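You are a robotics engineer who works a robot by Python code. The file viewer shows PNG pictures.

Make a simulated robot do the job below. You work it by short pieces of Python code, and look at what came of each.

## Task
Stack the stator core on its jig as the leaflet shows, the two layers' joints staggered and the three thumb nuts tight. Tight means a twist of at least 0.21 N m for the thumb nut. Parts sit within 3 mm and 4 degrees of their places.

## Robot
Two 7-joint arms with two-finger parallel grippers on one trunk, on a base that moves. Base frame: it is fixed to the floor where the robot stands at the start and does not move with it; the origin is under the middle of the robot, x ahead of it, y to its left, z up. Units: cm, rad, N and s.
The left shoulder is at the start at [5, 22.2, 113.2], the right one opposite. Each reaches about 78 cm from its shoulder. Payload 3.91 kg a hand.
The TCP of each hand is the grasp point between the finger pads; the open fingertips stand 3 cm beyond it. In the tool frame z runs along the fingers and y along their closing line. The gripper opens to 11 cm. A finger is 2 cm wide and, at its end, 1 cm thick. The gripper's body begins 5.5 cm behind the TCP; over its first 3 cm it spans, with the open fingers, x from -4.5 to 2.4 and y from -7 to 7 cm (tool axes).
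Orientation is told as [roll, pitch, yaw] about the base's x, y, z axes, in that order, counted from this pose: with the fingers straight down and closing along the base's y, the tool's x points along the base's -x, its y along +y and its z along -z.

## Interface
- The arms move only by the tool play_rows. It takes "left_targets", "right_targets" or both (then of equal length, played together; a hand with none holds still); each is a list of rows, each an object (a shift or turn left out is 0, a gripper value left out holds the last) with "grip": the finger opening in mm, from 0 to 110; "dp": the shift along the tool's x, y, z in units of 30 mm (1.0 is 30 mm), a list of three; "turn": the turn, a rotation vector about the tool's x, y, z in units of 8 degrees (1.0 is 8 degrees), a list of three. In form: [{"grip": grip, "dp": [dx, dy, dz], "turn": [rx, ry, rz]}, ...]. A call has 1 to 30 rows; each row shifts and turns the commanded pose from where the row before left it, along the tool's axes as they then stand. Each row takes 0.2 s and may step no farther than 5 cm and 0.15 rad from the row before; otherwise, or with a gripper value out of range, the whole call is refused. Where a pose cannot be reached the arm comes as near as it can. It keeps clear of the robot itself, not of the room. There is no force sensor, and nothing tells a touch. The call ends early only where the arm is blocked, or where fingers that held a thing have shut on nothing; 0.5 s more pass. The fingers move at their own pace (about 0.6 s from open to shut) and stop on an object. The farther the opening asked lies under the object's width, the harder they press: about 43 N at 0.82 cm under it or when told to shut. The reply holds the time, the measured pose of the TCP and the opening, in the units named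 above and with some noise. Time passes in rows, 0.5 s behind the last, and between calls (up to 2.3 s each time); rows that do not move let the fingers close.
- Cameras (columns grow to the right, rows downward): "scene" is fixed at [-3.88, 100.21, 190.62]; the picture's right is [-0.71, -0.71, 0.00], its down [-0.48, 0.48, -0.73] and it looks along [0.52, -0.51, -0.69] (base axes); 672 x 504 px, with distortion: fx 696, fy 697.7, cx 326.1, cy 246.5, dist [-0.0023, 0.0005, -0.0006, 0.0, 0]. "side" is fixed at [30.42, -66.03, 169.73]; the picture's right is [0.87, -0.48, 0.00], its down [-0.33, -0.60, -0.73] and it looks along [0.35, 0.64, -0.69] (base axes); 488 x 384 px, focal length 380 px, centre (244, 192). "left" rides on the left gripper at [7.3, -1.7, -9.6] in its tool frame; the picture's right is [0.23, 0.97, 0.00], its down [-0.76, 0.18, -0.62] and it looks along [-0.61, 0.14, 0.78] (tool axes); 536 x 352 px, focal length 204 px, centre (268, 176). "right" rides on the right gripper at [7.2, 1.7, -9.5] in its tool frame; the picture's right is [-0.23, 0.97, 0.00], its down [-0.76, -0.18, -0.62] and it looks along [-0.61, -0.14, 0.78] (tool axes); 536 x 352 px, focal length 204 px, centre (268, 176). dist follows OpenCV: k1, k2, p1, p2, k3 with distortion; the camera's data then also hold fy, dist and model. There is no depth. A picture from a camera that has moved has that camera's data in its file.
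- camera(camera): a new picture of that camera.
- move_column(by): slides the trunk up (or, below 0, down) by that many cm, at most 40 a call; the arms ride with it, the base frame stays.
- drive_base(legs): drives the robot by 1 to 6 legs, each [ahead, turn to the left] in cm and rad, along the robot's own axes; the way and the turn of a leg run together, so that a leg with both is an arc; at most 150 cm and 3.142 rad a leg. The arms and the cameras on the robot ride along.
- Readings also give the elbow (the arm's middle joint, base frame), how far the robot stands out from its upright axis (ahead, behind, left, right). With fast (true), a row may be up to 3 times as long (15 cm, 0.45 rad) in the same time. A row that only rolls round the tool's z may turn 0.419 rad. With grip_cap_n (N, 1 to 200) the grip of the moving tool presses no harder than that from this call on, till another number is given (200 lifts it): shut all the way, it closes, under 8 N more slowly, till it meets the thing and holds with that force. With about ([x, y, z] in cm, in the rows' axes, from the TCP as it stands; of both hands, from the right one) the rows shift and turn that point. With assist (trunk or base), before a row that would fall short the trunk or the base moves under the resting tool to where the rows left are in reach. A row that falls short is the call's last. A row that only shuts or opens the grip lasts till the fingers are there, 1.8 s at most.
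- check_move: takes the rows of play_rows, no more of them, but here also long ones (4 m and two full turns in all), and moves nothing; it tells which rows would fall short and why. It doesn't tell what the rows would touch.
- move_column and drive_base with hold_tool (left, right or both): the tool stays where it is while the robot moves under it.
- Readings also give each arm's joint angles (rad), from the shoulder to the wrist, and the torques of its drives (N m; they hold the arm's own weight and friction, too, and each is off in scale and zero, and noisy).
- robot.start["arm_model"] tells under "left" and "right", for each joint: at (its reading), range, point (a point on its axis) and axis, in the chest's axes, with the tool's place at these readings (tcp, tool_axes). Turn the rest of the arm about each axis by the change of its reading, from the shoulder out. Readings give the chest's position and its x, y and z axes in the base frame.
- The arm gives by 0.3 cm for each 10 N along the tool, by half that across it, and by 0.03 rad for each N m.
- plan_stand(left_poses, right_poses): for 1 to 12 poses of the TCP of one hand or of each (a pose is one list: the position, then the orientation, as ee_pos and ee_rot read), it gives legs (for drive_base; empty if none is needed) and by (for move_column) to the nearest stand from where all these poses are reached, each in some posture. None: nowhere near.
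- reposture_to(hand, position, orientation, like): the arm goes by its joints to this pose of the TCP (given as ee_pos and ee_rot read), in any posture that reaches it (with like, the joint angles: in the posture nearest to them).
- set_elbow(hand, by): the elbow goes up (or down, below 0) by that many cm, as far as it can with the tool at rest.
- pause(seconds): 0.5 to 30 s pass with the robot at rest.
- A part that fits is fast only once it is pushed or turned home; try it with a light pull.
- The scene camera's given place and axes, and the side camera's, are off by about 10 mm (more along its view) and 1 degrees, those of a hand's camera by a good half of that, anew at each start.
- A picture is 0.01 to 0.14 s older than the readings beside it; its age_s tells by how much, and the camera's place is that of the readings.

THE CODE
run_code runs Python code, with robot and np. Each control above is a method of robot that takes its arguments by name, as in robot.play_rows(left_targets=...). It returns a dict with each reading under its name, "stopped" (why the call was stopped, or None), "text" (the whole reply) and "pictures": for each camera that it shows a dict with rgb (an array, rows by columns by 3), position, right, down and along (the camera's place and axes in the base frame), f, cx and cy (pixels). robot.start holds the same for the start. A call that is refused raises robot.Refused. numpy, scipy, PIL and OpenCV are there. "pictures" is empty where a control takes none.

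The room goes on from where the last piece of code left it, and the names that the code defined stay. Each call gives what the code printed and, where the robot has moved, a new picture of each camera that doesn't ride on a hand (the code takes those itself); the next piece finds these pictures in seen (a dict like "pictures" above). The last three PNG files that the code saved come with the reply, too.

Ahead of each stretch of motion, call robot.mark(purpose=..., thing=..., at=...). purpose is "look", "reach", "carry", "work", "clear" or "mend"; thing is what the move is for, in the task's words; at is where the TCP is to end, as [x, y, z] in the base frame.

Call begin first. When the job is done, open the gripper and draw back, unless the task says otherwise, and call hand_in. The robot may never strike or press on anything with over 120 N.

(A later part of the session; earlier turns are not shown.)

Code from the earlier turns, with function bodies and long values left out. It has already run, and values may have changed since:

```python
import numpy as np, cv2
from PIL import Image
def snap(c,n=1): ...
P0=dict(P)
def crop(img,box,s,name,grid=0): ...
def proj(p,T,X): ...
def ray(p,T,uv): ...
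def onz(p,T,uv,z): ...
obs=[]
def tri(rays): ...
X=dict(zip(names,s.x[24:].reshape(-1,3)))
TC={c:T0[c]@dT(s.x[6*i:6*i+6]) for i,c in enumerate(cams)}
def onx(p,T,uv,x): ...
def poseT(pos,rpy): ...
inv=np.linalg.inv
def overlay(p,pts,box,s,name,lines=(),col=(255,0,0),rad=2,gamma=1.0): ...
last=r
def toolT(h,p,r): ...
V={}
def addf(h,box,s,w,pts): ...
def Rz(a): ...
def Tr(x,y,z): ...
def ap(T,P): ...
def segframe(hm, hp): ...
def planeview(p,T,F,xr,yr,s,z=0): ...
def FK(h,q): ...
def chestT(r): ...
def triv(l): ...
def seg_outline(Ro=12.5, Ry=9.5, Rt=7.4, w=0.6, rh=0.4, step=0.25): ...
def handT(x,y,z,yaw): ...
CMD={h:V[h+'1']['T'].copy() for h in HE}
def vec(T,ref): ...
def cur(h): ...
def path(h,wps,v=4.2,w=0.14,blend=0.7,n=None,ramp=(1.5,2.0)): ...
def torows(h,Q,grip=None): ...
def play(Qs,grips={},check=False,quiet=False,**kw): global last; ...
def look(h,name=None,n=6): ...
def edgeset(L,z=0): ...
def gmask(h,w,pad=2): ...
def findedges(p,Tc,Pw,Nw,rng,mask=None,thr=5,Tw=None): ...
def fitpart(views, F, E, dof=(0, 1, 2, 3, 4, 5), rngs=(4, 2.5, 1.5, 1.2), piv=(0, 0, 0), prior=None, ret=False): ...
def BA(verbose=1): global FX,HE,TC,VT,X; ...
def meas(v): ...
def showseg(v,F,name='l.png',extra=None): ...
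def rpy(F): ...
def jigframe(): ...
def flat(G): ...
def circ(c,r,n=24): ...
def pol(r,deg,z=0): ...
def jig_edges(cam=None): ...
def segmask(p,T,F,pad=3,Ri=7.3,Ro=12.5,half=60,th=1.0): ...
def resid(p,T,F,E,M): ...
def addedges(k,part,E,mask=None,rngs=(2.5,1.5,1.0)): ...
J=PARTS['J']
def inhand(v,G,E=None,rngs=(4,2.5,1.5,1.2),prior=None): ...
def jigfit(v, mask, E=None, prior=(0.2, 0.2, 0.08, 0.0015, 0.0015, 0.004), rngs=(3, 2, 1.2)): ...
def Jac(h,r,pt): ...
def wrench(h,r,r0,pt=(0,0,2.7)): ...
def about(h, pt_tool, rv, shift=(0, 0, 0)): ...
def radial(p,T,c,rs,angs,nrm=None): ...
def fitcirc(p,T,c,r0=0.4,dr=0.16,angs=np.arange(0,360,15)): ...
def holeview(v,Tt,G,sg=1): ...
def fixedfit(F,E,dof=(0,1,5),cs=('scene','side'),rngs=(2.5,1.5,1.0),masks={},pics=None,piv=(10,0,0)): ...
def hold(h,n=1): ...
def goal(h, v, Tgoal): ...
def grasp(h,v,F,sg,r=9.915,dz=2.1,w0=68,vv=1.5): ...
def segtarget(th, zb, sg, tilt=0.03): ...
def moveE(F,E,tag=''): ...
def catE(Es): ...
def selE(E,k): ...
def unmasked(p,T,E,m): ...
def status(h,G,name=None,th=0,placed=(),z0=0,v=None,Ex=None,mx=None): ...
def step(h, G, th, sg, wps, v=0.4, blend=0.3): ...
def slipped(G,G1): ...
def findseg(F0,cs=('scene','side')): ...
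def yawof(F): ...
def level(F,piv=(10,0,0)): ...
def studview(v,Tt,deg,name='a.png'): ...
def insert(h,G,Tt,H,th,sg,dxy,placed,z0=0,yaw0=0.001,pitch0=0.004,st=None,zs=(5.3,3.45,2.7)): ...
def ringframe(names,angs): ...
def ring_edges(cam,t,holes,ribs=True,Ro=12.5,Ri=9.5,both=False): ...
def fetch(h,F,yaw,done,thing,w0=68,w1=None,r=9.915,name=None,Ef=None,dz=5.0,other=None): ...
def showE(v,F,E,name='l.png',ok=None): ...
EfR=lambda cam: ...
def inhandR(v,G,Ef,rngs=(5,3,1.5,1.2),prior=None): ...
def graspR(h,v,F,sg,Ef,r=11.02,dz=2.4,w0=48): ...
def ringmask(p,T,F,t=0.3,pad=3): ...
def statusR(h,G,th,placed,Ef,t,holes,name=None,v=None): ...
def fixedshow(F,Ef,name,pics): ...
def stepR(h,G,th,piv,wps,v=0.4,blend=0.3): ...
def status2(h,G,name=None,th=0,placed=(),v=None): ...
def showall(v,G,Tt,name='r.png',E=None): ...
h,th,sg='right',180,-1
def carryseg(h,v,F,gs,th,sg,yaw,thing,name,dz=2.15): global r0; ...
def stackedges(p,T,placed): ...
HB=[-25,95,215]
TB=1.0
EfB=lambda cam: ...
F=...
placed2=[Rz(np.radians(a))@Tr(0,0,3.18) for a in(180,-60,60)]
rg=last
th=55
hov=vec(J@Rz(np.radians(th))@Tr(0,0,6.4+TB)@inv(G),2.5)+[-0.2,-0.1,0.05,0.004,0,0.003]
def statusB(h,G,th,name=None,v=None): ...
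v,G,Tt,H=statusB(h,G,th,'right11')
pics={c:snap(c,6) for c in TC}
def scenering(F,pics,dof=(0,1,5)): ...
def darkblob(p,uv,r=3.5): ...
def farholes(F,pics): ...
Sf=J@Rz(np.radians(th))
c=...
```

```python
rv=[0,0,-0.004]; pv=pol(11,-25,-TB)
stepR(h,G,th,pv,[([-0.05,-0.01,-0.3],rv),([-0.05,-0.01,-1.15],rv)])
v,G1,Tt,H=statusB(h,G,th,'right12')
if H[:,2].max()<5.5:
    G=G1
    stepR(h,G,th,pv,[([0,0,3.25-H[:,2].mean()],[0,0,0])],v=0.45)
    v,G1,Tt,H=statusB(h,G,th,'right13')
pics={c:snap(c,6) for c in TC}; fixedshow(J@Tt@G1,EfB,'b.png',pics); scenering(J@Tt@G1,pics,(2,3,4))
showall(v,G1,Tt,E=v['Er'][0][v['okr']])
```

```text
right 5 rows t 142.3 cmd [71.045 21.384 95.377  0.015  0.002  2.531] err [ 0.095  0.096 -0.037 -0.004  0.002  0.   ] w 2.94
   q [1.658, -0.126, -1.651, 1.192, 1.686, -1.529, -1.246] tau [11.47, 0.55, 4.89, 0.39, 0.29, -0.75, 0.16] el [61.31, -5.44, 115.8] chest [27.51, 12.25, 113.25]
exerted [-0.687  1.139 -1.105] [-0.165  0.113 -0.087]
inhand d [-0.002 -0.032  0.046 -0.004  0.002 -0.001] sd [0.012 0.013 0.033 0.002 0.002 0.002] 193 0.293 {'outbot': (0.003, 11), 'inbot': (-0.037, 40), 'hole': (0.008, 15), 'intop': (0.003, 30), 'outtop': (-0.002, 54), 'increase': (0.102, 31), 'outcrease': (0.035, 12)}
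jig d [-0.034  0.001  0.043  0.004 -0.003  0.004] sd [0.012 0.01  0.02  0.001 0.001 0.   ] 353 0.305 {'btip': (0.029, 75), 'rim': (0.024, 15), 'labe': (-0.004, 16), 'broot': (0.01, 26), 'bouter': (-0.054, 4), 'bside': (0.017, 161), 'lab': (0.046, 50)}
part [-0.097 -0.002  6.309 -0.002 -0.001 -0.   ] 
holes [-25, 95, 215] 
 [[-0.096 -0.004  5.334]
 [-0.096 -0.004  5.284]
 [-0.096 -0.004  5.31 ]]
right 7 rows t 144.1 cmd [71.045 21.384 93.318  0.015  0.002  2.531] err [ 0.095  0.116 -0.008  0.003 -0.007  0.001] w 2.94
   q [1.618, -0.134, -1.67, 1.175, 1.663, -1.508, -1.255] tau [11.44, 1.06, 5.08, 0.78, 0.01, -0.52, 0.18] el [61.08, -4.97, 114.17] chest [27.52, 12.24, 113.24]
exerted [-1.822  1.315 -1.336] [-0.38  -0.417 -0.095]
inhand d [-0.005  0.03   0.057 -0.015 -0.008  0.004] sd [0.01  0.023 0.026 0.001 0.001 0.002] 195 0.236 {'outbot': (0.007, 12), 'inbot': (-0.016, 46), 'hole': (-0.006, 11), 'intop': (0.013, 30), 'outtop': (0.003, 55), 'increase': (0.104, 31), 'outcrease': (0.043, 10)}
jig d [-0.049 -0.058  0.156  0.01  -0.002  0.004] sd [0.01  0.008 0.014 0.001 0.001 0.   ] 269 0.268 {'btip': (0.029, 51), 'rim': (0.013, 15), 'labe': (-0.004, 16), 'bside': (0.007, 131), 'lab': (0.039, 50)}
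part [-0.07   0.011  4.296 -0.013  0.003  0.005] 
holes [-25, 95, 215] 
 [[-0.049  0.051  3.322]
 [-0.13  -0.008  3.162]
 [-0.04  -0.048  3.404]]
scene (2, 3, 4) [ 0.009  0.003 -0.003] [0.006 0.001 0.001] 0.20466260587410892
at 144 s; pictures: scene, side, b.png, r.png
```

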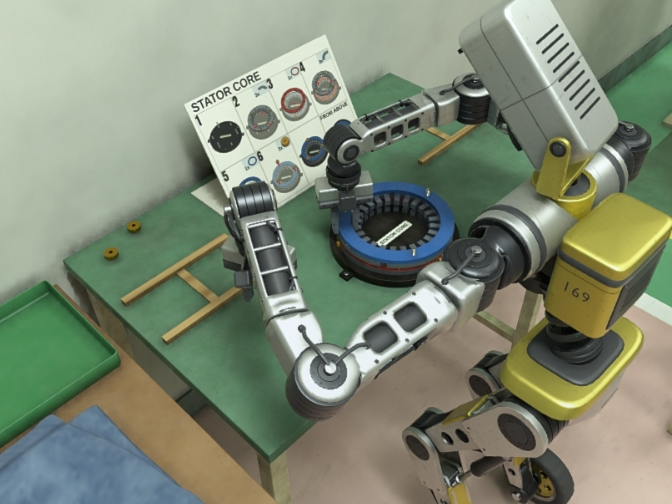

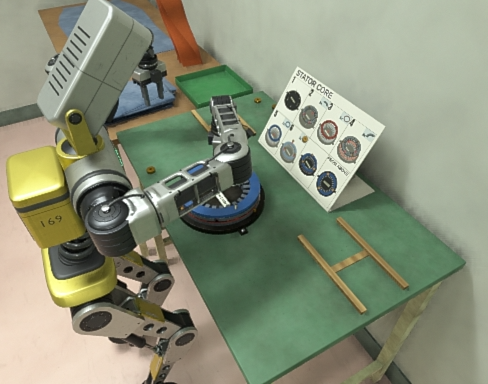

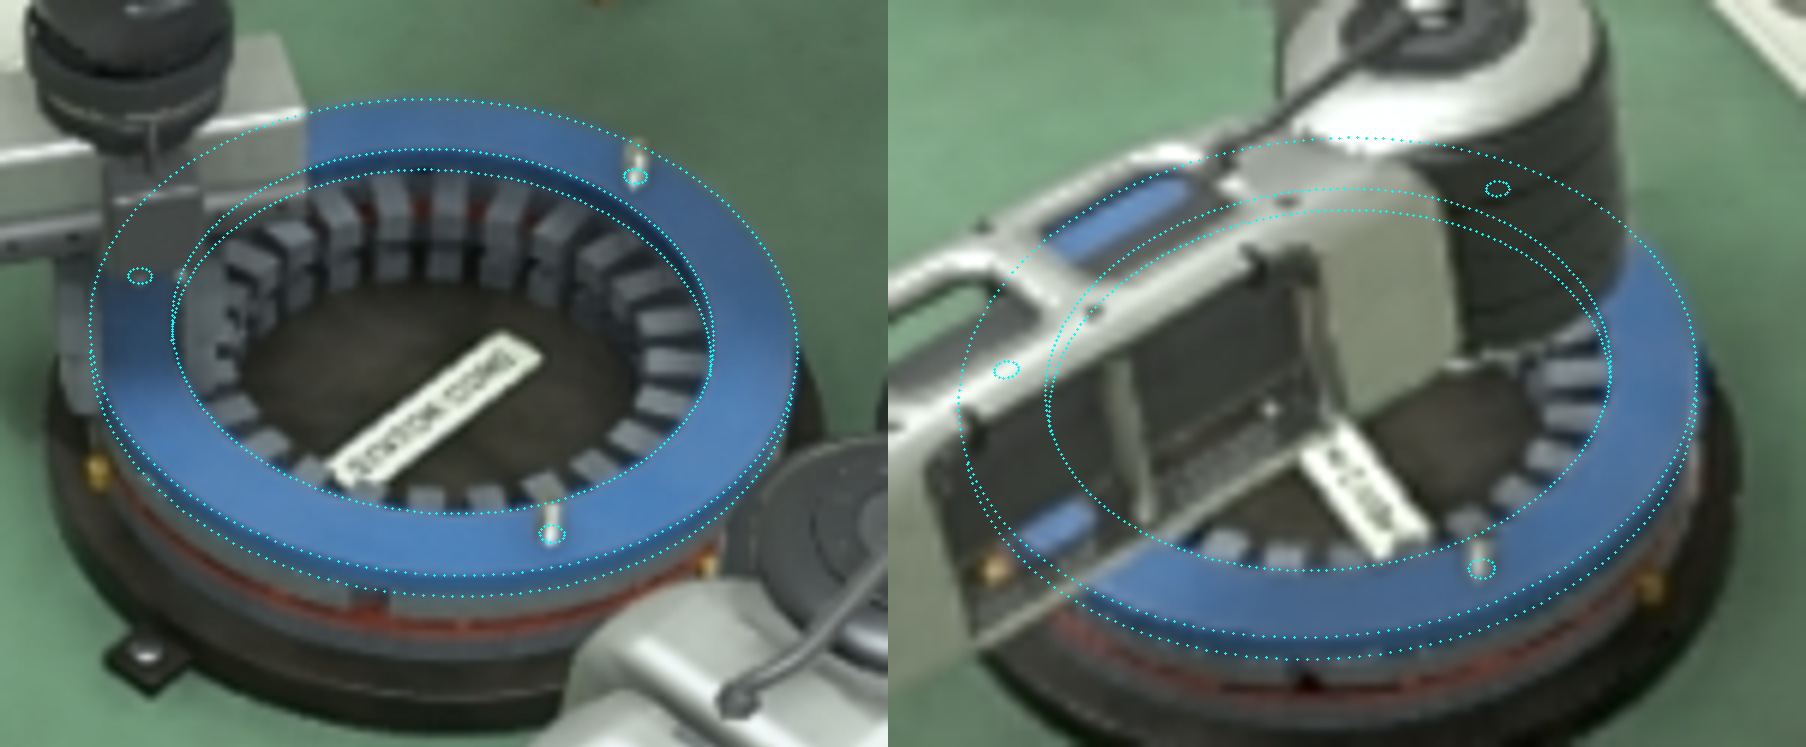

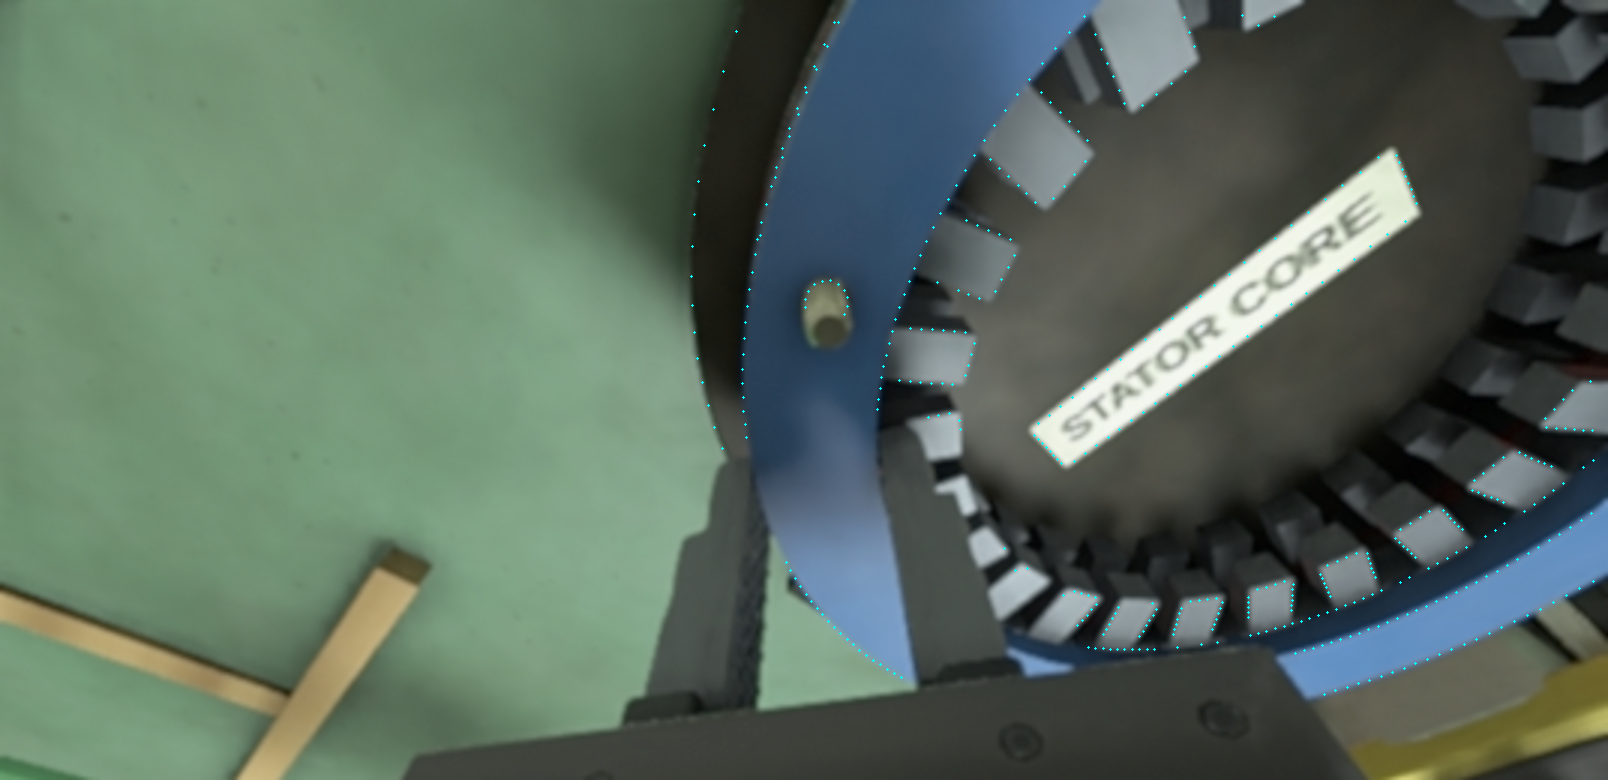

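```python
robot.mark(purpose='clear',thing='blue clamp ring',at=[71.0,21.4,100.0])
play({h:hold(h)},{h:50},quiet=True)
v,G1,Tt,H=statusB(h,G1,th,'right14')
pics={c:snap(c,6) for c in TC}; FB=J@Rz(np.radians(th))@Tr(0,0,4.18); scenering(FB,pics,(2,3,4))
a=overlay(V['left14']['p'],[],(266,62,310,148),10,None,gamma=.9); b=overlay(V['right4']['p'],[],(30,0,116,44),10,None,gamma=.9)
c_=overlay(V['left21']['p'],[],(440,130,510,216),10,None,gamma=.7)
Image.fromarray(np.hstack([a,np.rot90(b),c_])).save('a.png')
def nut_edges(cam,R=1.5,hgt=1.4,rh=0.33):
    a=np.radians(np.arange(0,360,7.5)); u=np.c_[np.cos(a),np.sin(a),0*a]; face=np.sum((cam-R*u)*u,1)>0
    return catE([(R*u[~face],u[~face],np.array(['top']*int((~face).sum()))),(R*u[face],u[face],np.array(['crease']*int(face.sum()))),
                 (R*u[face]-[0,0,hgt],u[face],np.array(['bot']*int(face.sum()))),(rh*u[::3],-u[::3],np.array(['hole']*16))])
for k in ['left17','left21']:
    vv=V[k]; T=vv['T']@HE['left']; N=Tr(*X['n1']); E=nut_edges((inv(N)@T)[:3,3])
    F,I=fitpart([(vv['p'],T,None)],N,E,dof=(0,1)); print(I['x'],resid(vv['p'],T,F,E,I['M'][0]))
```

```text
inhand d [ 0.098 -0.051 -0.126  0.018  0.01  -0.   ] sd [0.006 0.019 0.022 0.002 0.001 0.002] 238 0.28 {'outbot': (0.01, 14), 'inbot': (-0.032, 48), 'hole': (0.006, 12), 'intop': (0.009, 37), 'outtop': (0.003, 63), 'increase': (0.101, 50), 'outcrease': (0.013, 14)}
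jig d [-0.058 -0.034  0.109  0.008 -0.     0.002] sd [0.009 0.007 0.013 0.001 0.001 0.   ] 247 0.274 {'btip': (0.032, 42), 'rim': (0.012, 16), 'labe': (-0.004, 16), 'bside': (0.006, 117), 'lab': (0.038, 50)}
part [-0.087 -0.008  4.173 -0.002  0.002  0.006] 
holes [-25, 95, 215] 
 [[-0.063  0.046  3.163]
 [-0.15  -0.016  3.153]
 [-0.053 -0.061  3.202]]
scene (2, 3, 4) [-0.016  0.002 -0.001] [0.006 0.001 0.001] 0.14339422014963688
[ 0.1   -0.005] {'crease': (-0.021, 22), 'hole': (-0.04, 16), 'bot': (0.116, 10), 'top': (-0.023, 25)}
[-0.027  0.178] {'crease': (-0.006, 23), 'hole': (-0.052, 16), 'bot': (-0.011, 12), 'top': (-0.004, 25)}
at 145 s; pictures: scene, side, a.png
```

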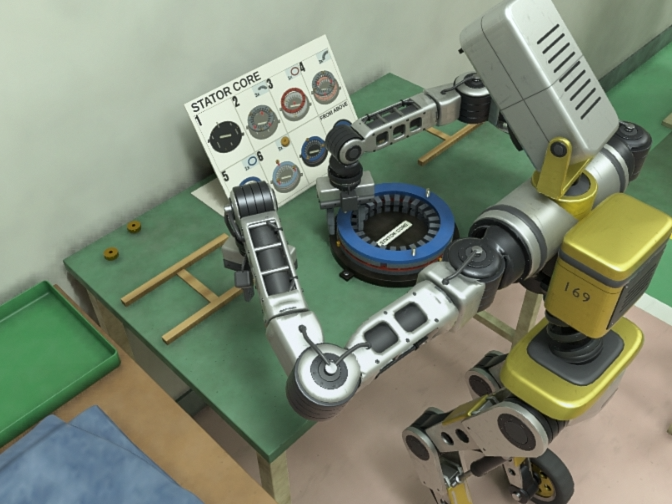

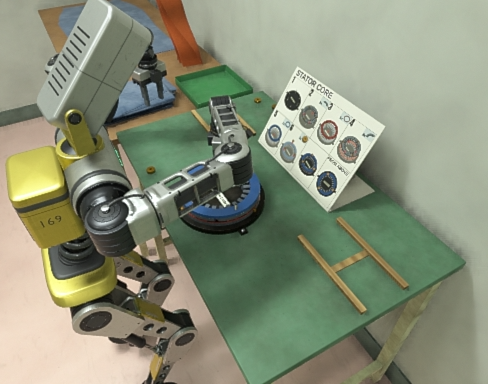

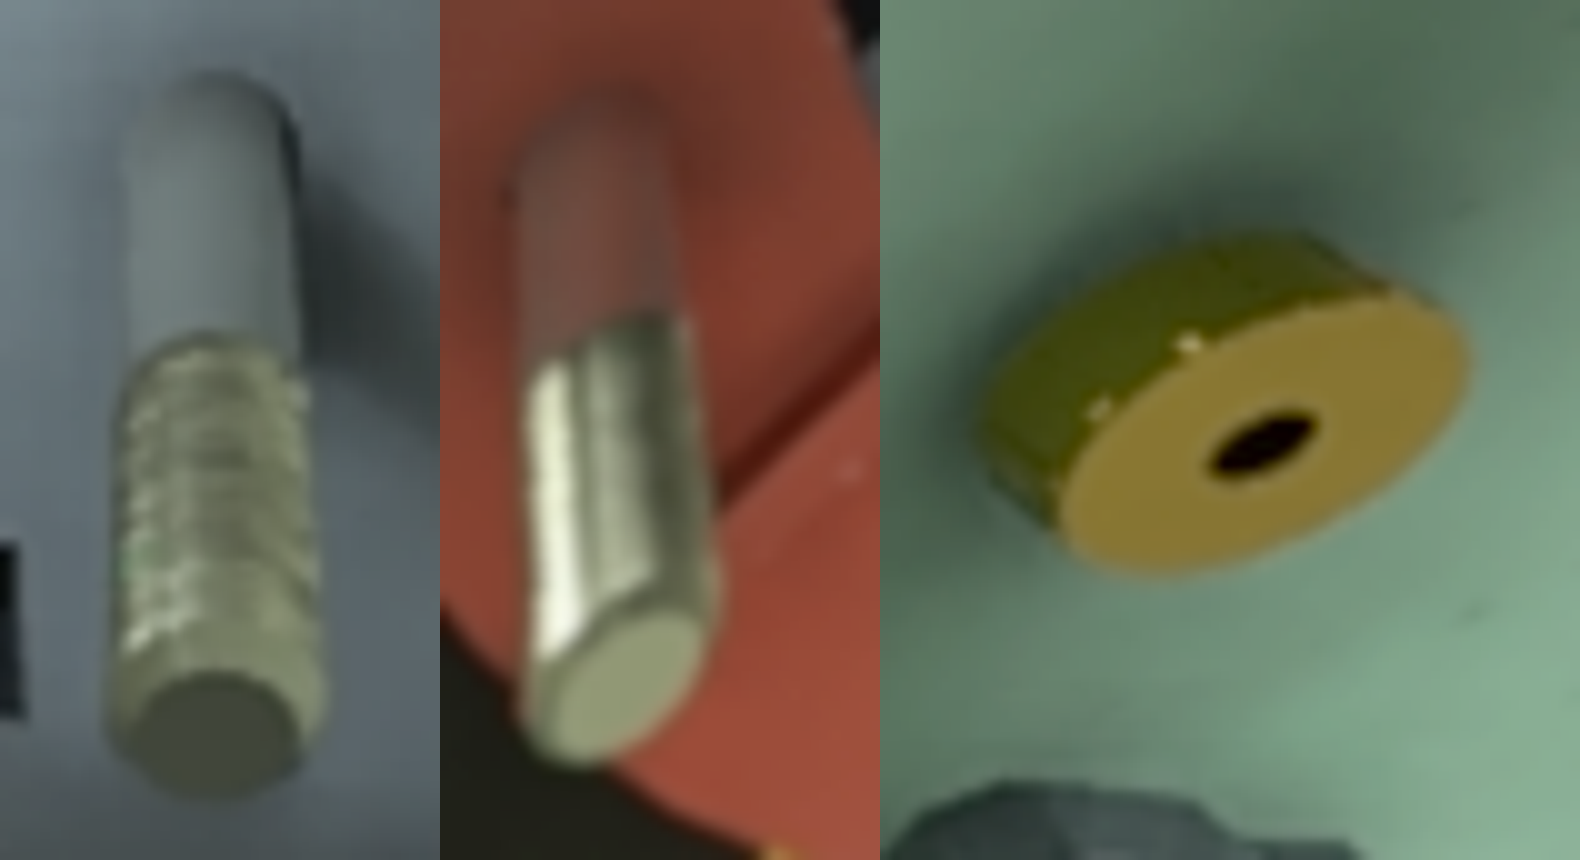

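```python
EfN=lambda cam: nut_edges(cam,1.49,1.4,0.385)
N1=Tr(50.38,36.42,86.35)
c=cur(h); pre=np.array([50.38-0.15,36.42-0.1,86.35+5,0.002,0,3.75])
Q=path(h,[np.r_[c[:2],99.5,0,0,c[5]],np.r_[pre[:2],98,pre[3:]],pre],blend=0.5,ramp=(2,3)); chk=play({h:Q},check=True); print(chk)
def fitnut(v,N,dof=(0,1,2),rngs=(6,4,2.5,1.5),prior=(1,1,.1,.01,.01,.01)):
    T=v['T']@HE[v['c']]; E=EfN((inv(N)@T)[:3,3])
    F,I=fitpart([(v['p'],T,gmask(v['c'],v['w'],1))],N,E,dof=dof,rngs=rngs,prior=prior); print('nut',F[:3,3],I['x'],I['sd'],I['n'],round(I['mad'],3),resid(v['p'],T,F,E,I['M'][0]))
    c=proj(v['p'],T,F[:3,3])[0].astype(int)
    overlay(v['p'],proj(v['p'],T,ap(F,E[0][I['M'][0][0]])),(c[0]-60,c[1]-55,c[0]+60,c[1]+45),8,'a.png',rad=1,gamma=0.7,col=(0,255,255))
    return F
if 'every row' in chk:
    robot.mark(purpose='reach',thing='first thumb nut',at=[50.4,36.4,88.4])
    play({h:Q}); v=look(h,'right15'); N1=fitnut(v,N1)
```

```text
right hand would fall short: row 9, 10, 11, 12, 13 (row 9: joint 2 at its end (1 is at the shoulder); short by 0.5 cm and 0.017 rad; no clear posture reaches the last pose from here; it does with the tool turned by [0.436, 0.297, 0.0] rad about the base axes; with assist the robot looks for a place from which the rows are in reach)
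at 145 s; pictures: scene, side
```

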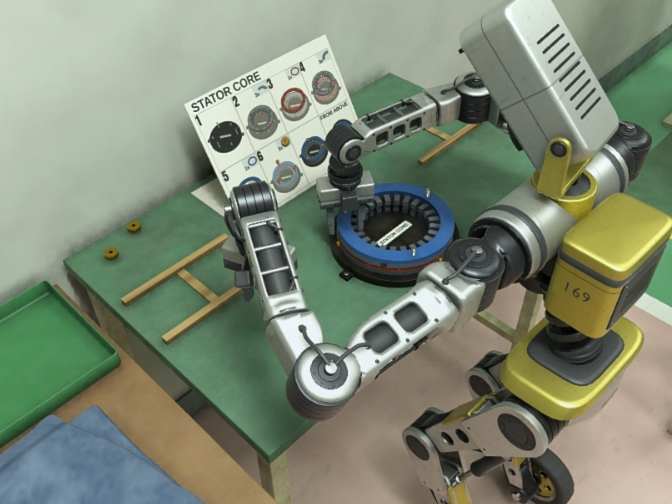

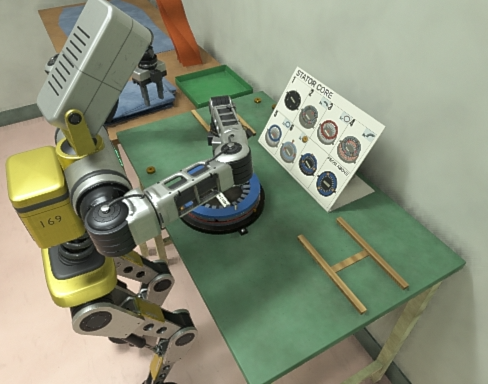

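```python
pics={c:snap(c,6) for c in TC}
crop(pics['scene']['rgb'],(395,250,672,504),4,'a.png',20)
crop(pics['side']['rgb'],(10,210,230,384),5.5,'b.png',20)
c=cur('left')
for yaw in(-1.2,0,1.0,2.0):
    pre=np.array([50.4,36.4,88.3,0,0,yaw]); print(yaw,play({'left':path('left',[np.r_[pre[:2],97,pre[3:]],pre])[:30]},check=True))
print(last['robot x, y, heading'],last['stands out'],last['trunk travel left (down, up)'])
```

```text
-1.2 left hand would fall short: row 5, 6, 7, 8 (row 5: joint 4 at its end (1 is at the shoulder); short by 2.4 cm and 0.0 rad; the last pose is in reach with the trunk moved by 10.0 cm; with assist the robot looks for a place from which the rows are in reach)
0 left hand would fall short: row 8, 9, 10, 11, 12 (row 8: joint 4 at its end (1 is at the shoulder); short by 1.8 cm and 0.105 rad; the last pose is in reach with the trunk moved by 10.0 cm; with assist the robot looks for a place from which the rows are in reach)
1.0 left hand would fall short: row 13, 14, 15, 16, 17, 18 (row 13: joint 4 at its end (1 is at the shoulder); short by 0.8 cm and 0.07 rad; the last pose is in reach with the trunk moved by 10.0 cm; with assist the robot looks for a place from which the rows are in reach)
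2.0 left hand would fall short: row 18, 19, 20, 21, 22, 23, 24, 25 (row 18: joint 4 at its end (1 is at the shoulder); short by 0.8 cm and 0.105 rad; the last pose is in reach with the trunk moved by 10.0 cm; with assist the robot looks for a place from which the rows are in reach)
[27.48, 12.03, -0.026] [51.0, 29.3, 57.9, 29.3] [-37.4, 10.8]
at 145 s; pictures: scene, side, a.png, b.png
```

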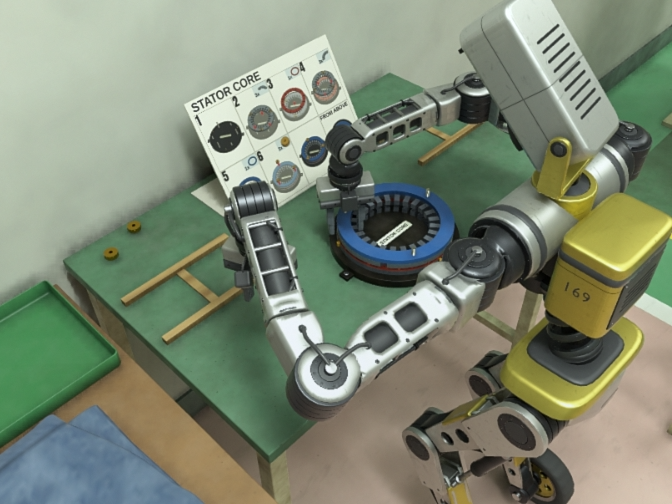

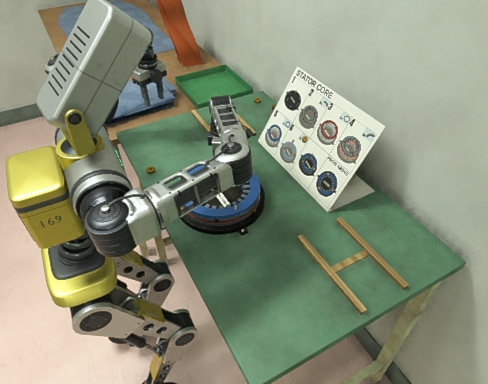

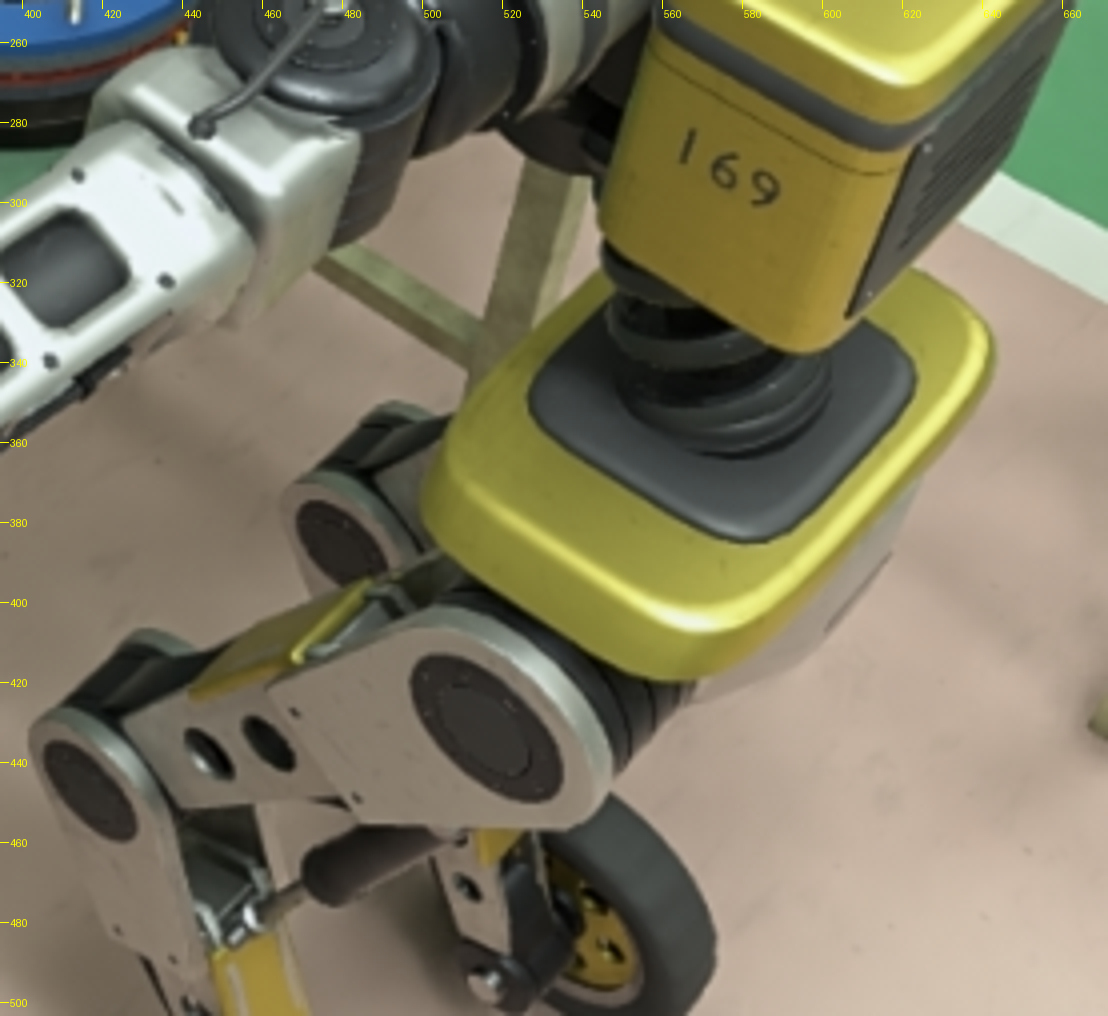

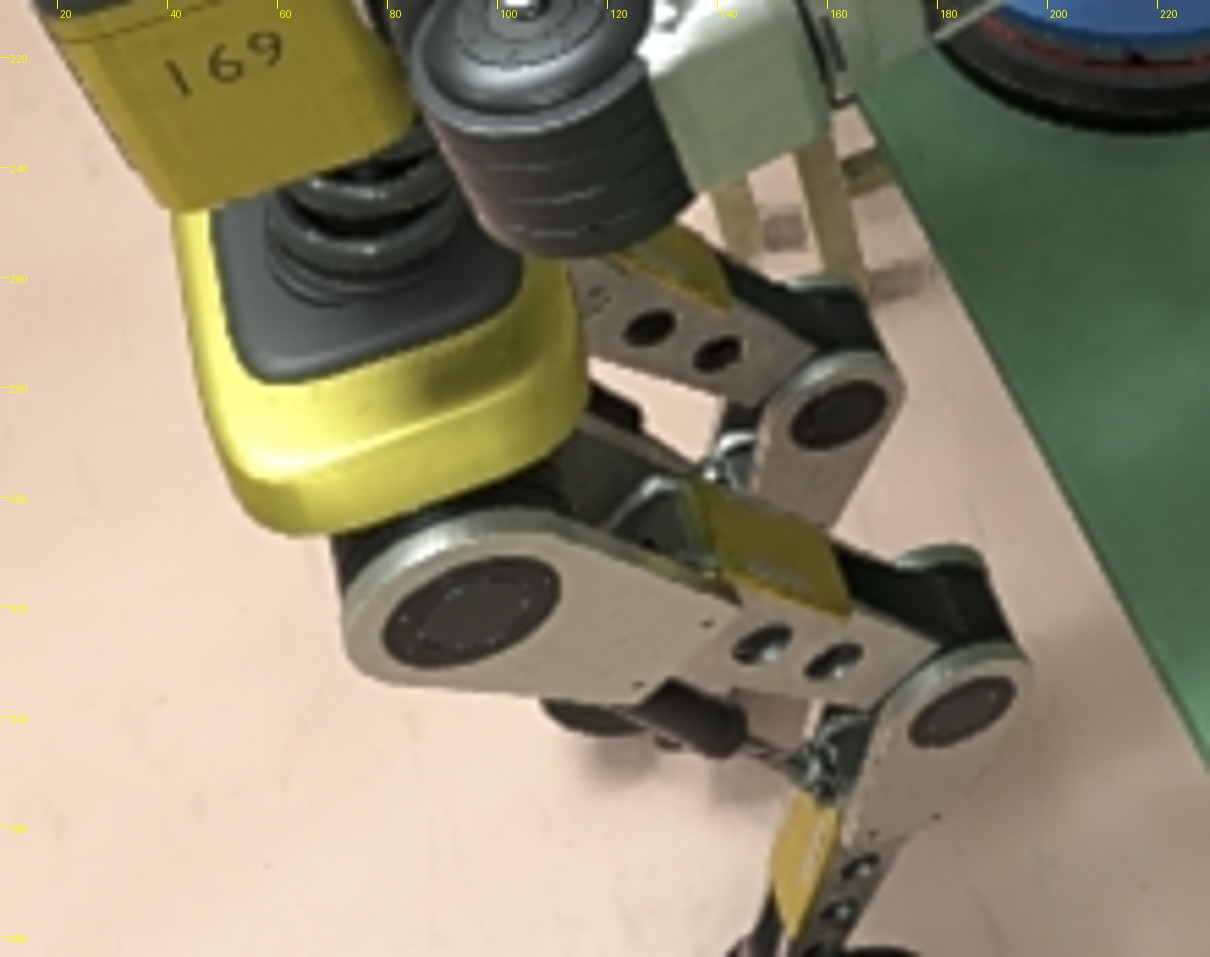

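```python
B=Tr(27.45,12.1,0)@Rz(-0.026)
def symtri(us,ud):
    Ts=inv(B)@TC['scene']; Td=inv(B)@TC['side']; M=np.array([1,-1,1])
    return tri([(Ts[:3,3],ray(P0['scene'],Ts,[395+us[0]/4,250+us[1]/4])[0]),(Td[:3,3]*M,ray(P0['side'],Td,[10+ud[0]/5.5,210+ud[1]/5.5])[0]*M)])
for n,a,b in [('hip cap',(487,727),(472,611)),('knee cap',(90,791),(962,710)),('block rear low',(655,670),(330,535)),('block front low',(440,545),(555,455)),('block rear top',(700,620),(275,468)),('pack label',(728,168),(224,62)),('pack bottom',(800,352),(178,208)),('grey plate',(750,542),(275,382)),('thigh screw',(295,712),(708,624))]:
    print(n,symtri(a,b))
# wall: foot of the skirting seen by several cameras
overlay(V['right']['p'],[],(0,160,180,240),7,'a.png',gamma=.7)
overlay(P0['scene'],[],(150,370,230,440),10,'b.png',gamma=.6)
overlay(P0['side'],[],(330,300,450,384),9,'c.png',gamma=.6);
```

```text
hip cap [-7.208 16.89  77.238]
knee cap [13.924 16.274 44.907]
block rear low [-11.784  12.156  81.29 ]
block front low [-1.34  13.721 82.118]
block rear top [-12.586  11.257  85.741]
pack label [ -6.768   9.477 108.737]
pack bottom [-11.346   7.686  99.987]
grey plate [-11.933   6.19   85.614]
thigh screw [ 2.275 16.799 67.349]
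at 145 s; pictures: a.png, b.png, c.png
```

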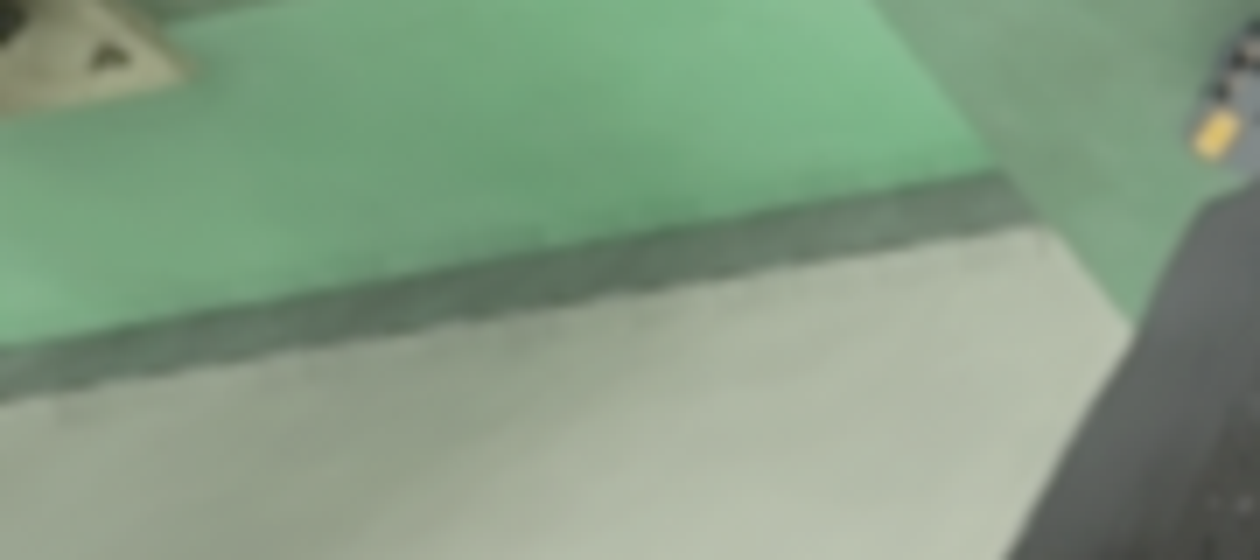

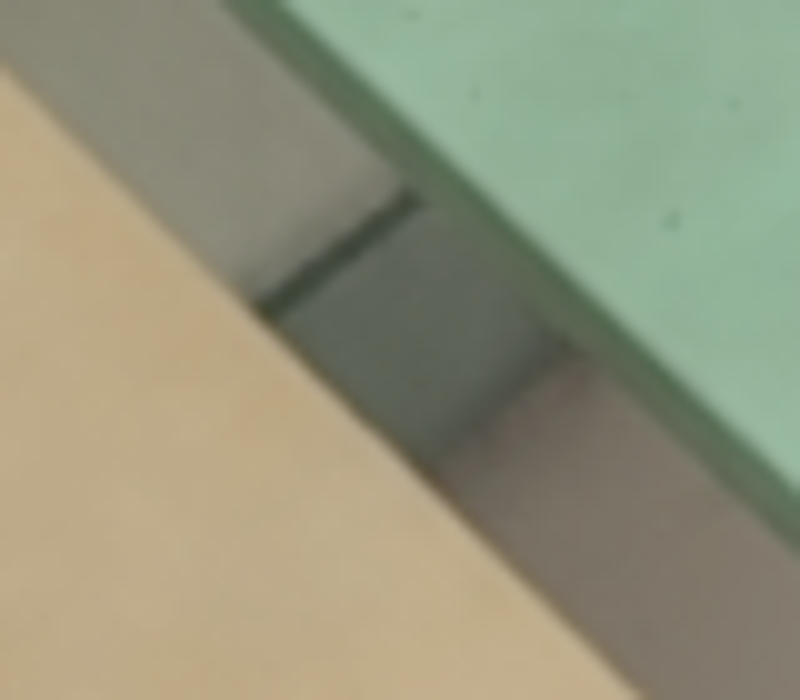

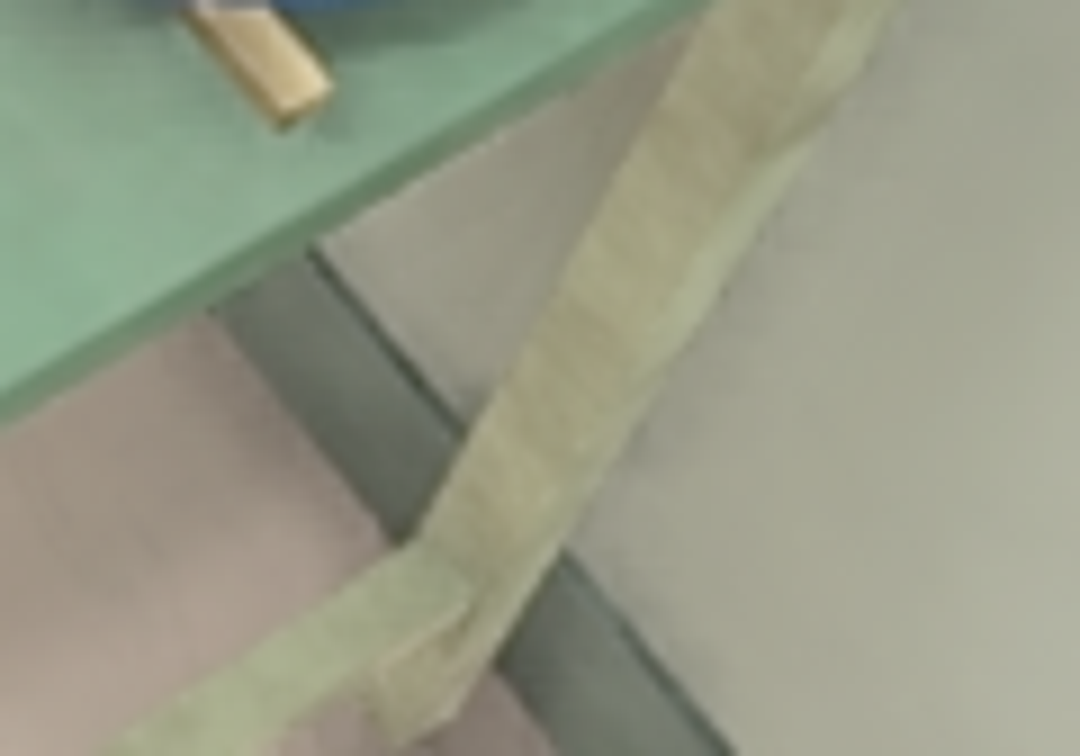

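```python
print(onz(P0['right'],VT['right'],[[1000/7,160+170/7],[500/7,160+255/7]],0))
print(onz(P0['scene'],TC['scene'],[[150+50,370+41]],0),onz(P0['side'],TC['side'],[[330+300/9,300+430/9],[330+520/9,300+700/9]],0))
print('n2',X['n2'],'n3',onz(P0['scene'],TC['scene'],[95+232/6,210+92/6],86.38))
# table edge
print(onz(P0['scene'],TC['scene'],[[270,454.5],[595,170],[63.5,261]],85.0))
print('edge bottom',onx(P0['scene'],TC['scene'],[[270.5,462]],46.1))
vv=V['left2']; print(onz(vv['p'],VT['left2'],[[458/3,30],[457/3,180]],85.0))
crop(P0['scene']['rgb'],(235,425,335,504),9,'a.png',10)
```

```text
[[ 114.606 -125.848    0.   ]
 [ 113.982 -197.764    0.   ]]
[[113.691  43.393   0.   ]] [[113.662 -25.442   0.   ]
 [113.917 -40.458  -0.   ]]
n2 [105.575  58.319  86.393] n3 [[109.25   50.021  86.38 ]]
[[ 46.     66.143  85.   ]
 [ 45.746 -40.103  85.   ]
 [112.094  66.391  85.   ]]
edge bottom [[46.1   66.187 82.473]]
[[46.187 54.552 85.   ]
 [46.236 38.084 85.   ]]
at 145 s; pictures: a.png
```

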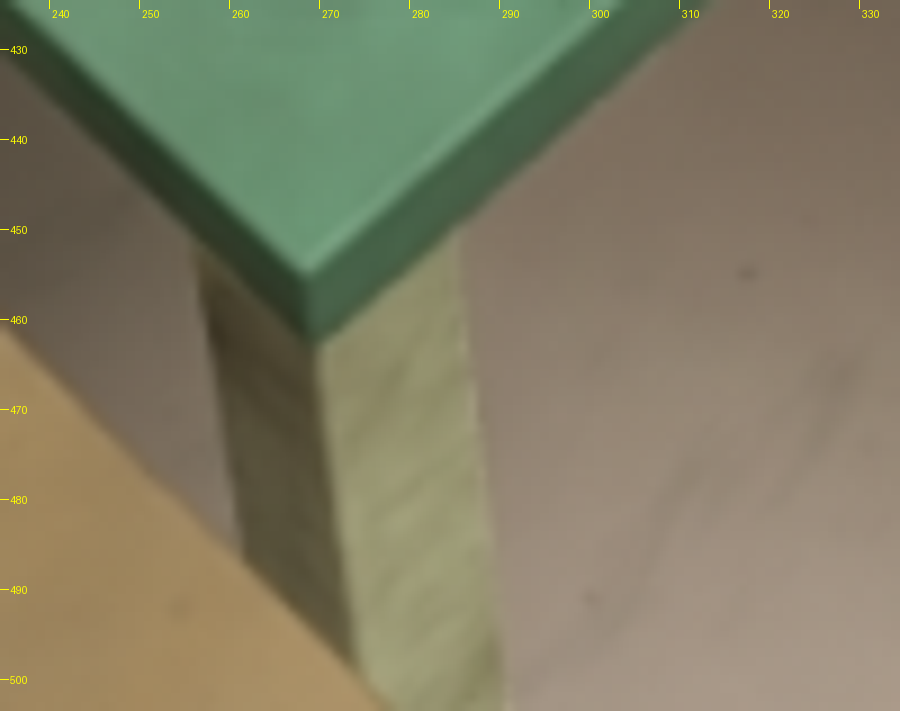

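```python
def rebase(r):
    for k in HE:
        CMD[k]=poseT(r[k+'_ee_pos'],r[k+'_ee_rot'])
robot.mark(purpose='reach',thing='first thumb nut',at=[50.4,36.4,88.4])
r=robot.move_column(by=10); last=r; print(r['text']); rebase(r)
h='left'
pre=np.array([50.38+0.1,36.42,86.35+5,0.0,0,0.0])
QL=path('left',[[53,41,97,0,0,-0.3],pre],blend=0.7,ramp=(2,3)); 
QR=path('right',[[54,-20,114,0,0,1.3]],n=len(QL)); print(len(QL)); chk=play({'left':QL,'right':QR},check=True); print(chk)
if 'every row' in chk:
    play({'left':QL,'right':QR}); v=look(h,'left32'); N1=fitnut(v,N1)
```

```text
t: 146.4
left_ee_pos: [60.08, 53.05, 114.13]
left_ee_rot: [-0.004, -0.002, -1.202]
left_grip_width: 5.05
left_joint angles: [1.667, 1.592, -1.312, 2.023, 1.733, -1.89, -0.716]
left_joint torques: [5.58, -1.3, 5.55, -1.16, 0.12, -0.05, 0.13]
left_elbow: [35.37, 64.08, 124.09]
right_ee_pos: [71.03, 21.54, 103.15]
right_ee_rot: [0.012, 0.004, 2.532]
right_grip_width: 5.05
right_joint angles: [1.632, -0.127, -1.691, 1.194, 1.672, -1.487, -1.244]
right_joint torques: [11.15, 1.22, 4.85, 0.56, 0.01, -0.14, 0.1]
right_elbow: [61.26, -5.15, 124.71]
trunk travel left (down, up): [-47.4, 0.8]
robot x, y, heading: [27.48, 12.04, -0.026]
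stands out: [51.1, 29.3, 57.9, 29.3]
chest position: [27.48, 12.08, 123.22]
chest axes: [[0.9996, -0.0268, -0.0002], [0.0268, 0.9996, -0.0001], [0.0002, 0.0001, 1.0]]
12
every row is in reach
left 12 rows t 149.3 cmd [50.48 36.42 91.35  0.    0.    0.  ] err [ 0.26  -0.1   -0.19   0.006  0.002 -0.001] w 5.05
   q [1.168, 1.326, -1.819, 2.512, 0.979, -1.299, 1.309] tau [5.24, 2.82, 3.21, 2.63, 0.12, 0.06, 0.01] el [41.85, 62.73, 119.34] chest [27.46, 12.07, 123.24]
right 12 rows t 149.3 cmd [ 54.  -20.  114.    0.    0.    1.3] err [ 0.17  -0.07  -0.07   0.     0.004 -0.001] w 5.05
   q [1.967, 1.491, -1.56, 2.347, 1.887, -1.838, -0.429] tau [4.65, -3.04, 3.92, -0.73, -0.03, -0.14, 0.12] el [35.09, -39.78, 124.9] chest [27.46, 12.07, 123.24]
nut [50.434 36.296 86.494] [ 0.054 -0.124  0.144] [0.021 0.007 0.041] 87 0.106 {'crease': (0.007, 21), 'hole': (-0.005, 16), 'bot': (-0.104, 20), 'top': (0.002, 27)}
at 149 s; pictures: scene, side, a.png
```

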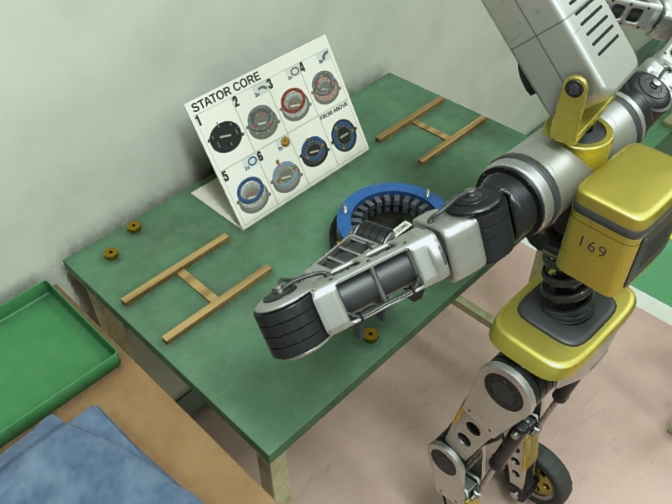

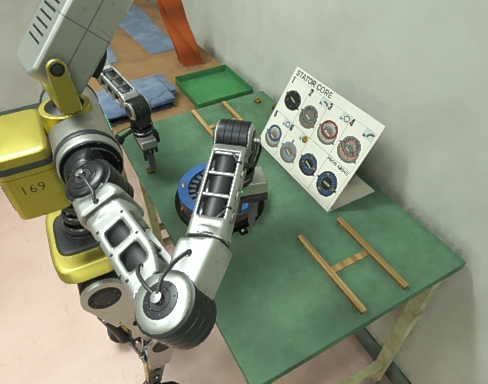

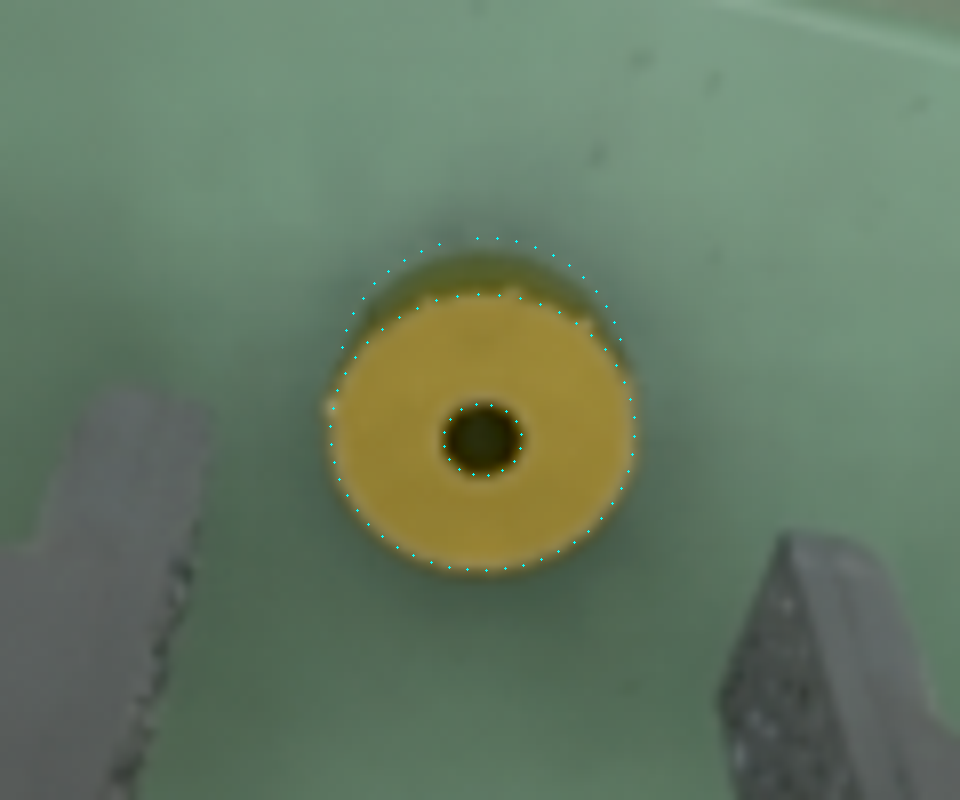

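```python
Et=nut_edges(np.array([0,0,20.]),1.49,1.2,0.385)
vs=[(V[k]['p'],V[k]['T']@HE['left'],gmask('left',V[k]['w'],1)) for k in['left17','left21','left32']]
F,I=fitpart(vs,Tr(50.45,36.35,86.3),Et,dof=(0,1,2),rngs=(3,2,1.5)); print(F[:3,3],I['sd'])
for (p_,T_,_),M in zip(vs,I['M']): print(resid(p_,T_,F,Et,M))
print(tri([((V[k]['T']@HE['left'])[:3,3],ray(V[k]['p'],V[k]['T']@HE['left'],uv)[0]) for k,uv in[('left17',(1294.5/3,424/3)),('left21',(440+382/10,130+447/10)),('left32',proj(v['p'],v['T']@HE['left'],N1[:3,3])[0])]]))
for z in(86.15,86.3):
    EfN=lambda cam: nut_edges(cam,1.5,1.2,0.39)
    fitnut(v,Tr(50.5,36.3,z),dof=(0,1),rngs=(3,2,1.5))
```

```text
[50.397 36.284 86.552] [0.004 0.005 0.006]
{'hole': (0.029, 16), 'top': (-0.027, 46)}
{'hole': (0.013, 16), 'top': (-0.009, 48)}
{'hole': (-0.002, 16), 'top': (-0.002, 48)}
[50.429 36.284 86.523]
nut [50.619 36.343 86.15 ] [0.119 0.043] [0.006 0.007] 87 0.225 {'crease': (0.044, 21), 'hole': (-0.012, 16), 'bot': (-0.008, 21), 'top': (0.02, 27)}
nut [50.538 36.321 86.3  ] [0.038 0.021] [0.007 0.006] 87 0.177 {'crease': (0.023, 21), 'hole': (-0.007, 16), 'bot': (-0.031, 21), 'top': (0.007, 27)}
at 149 s; pictures: a.png
```

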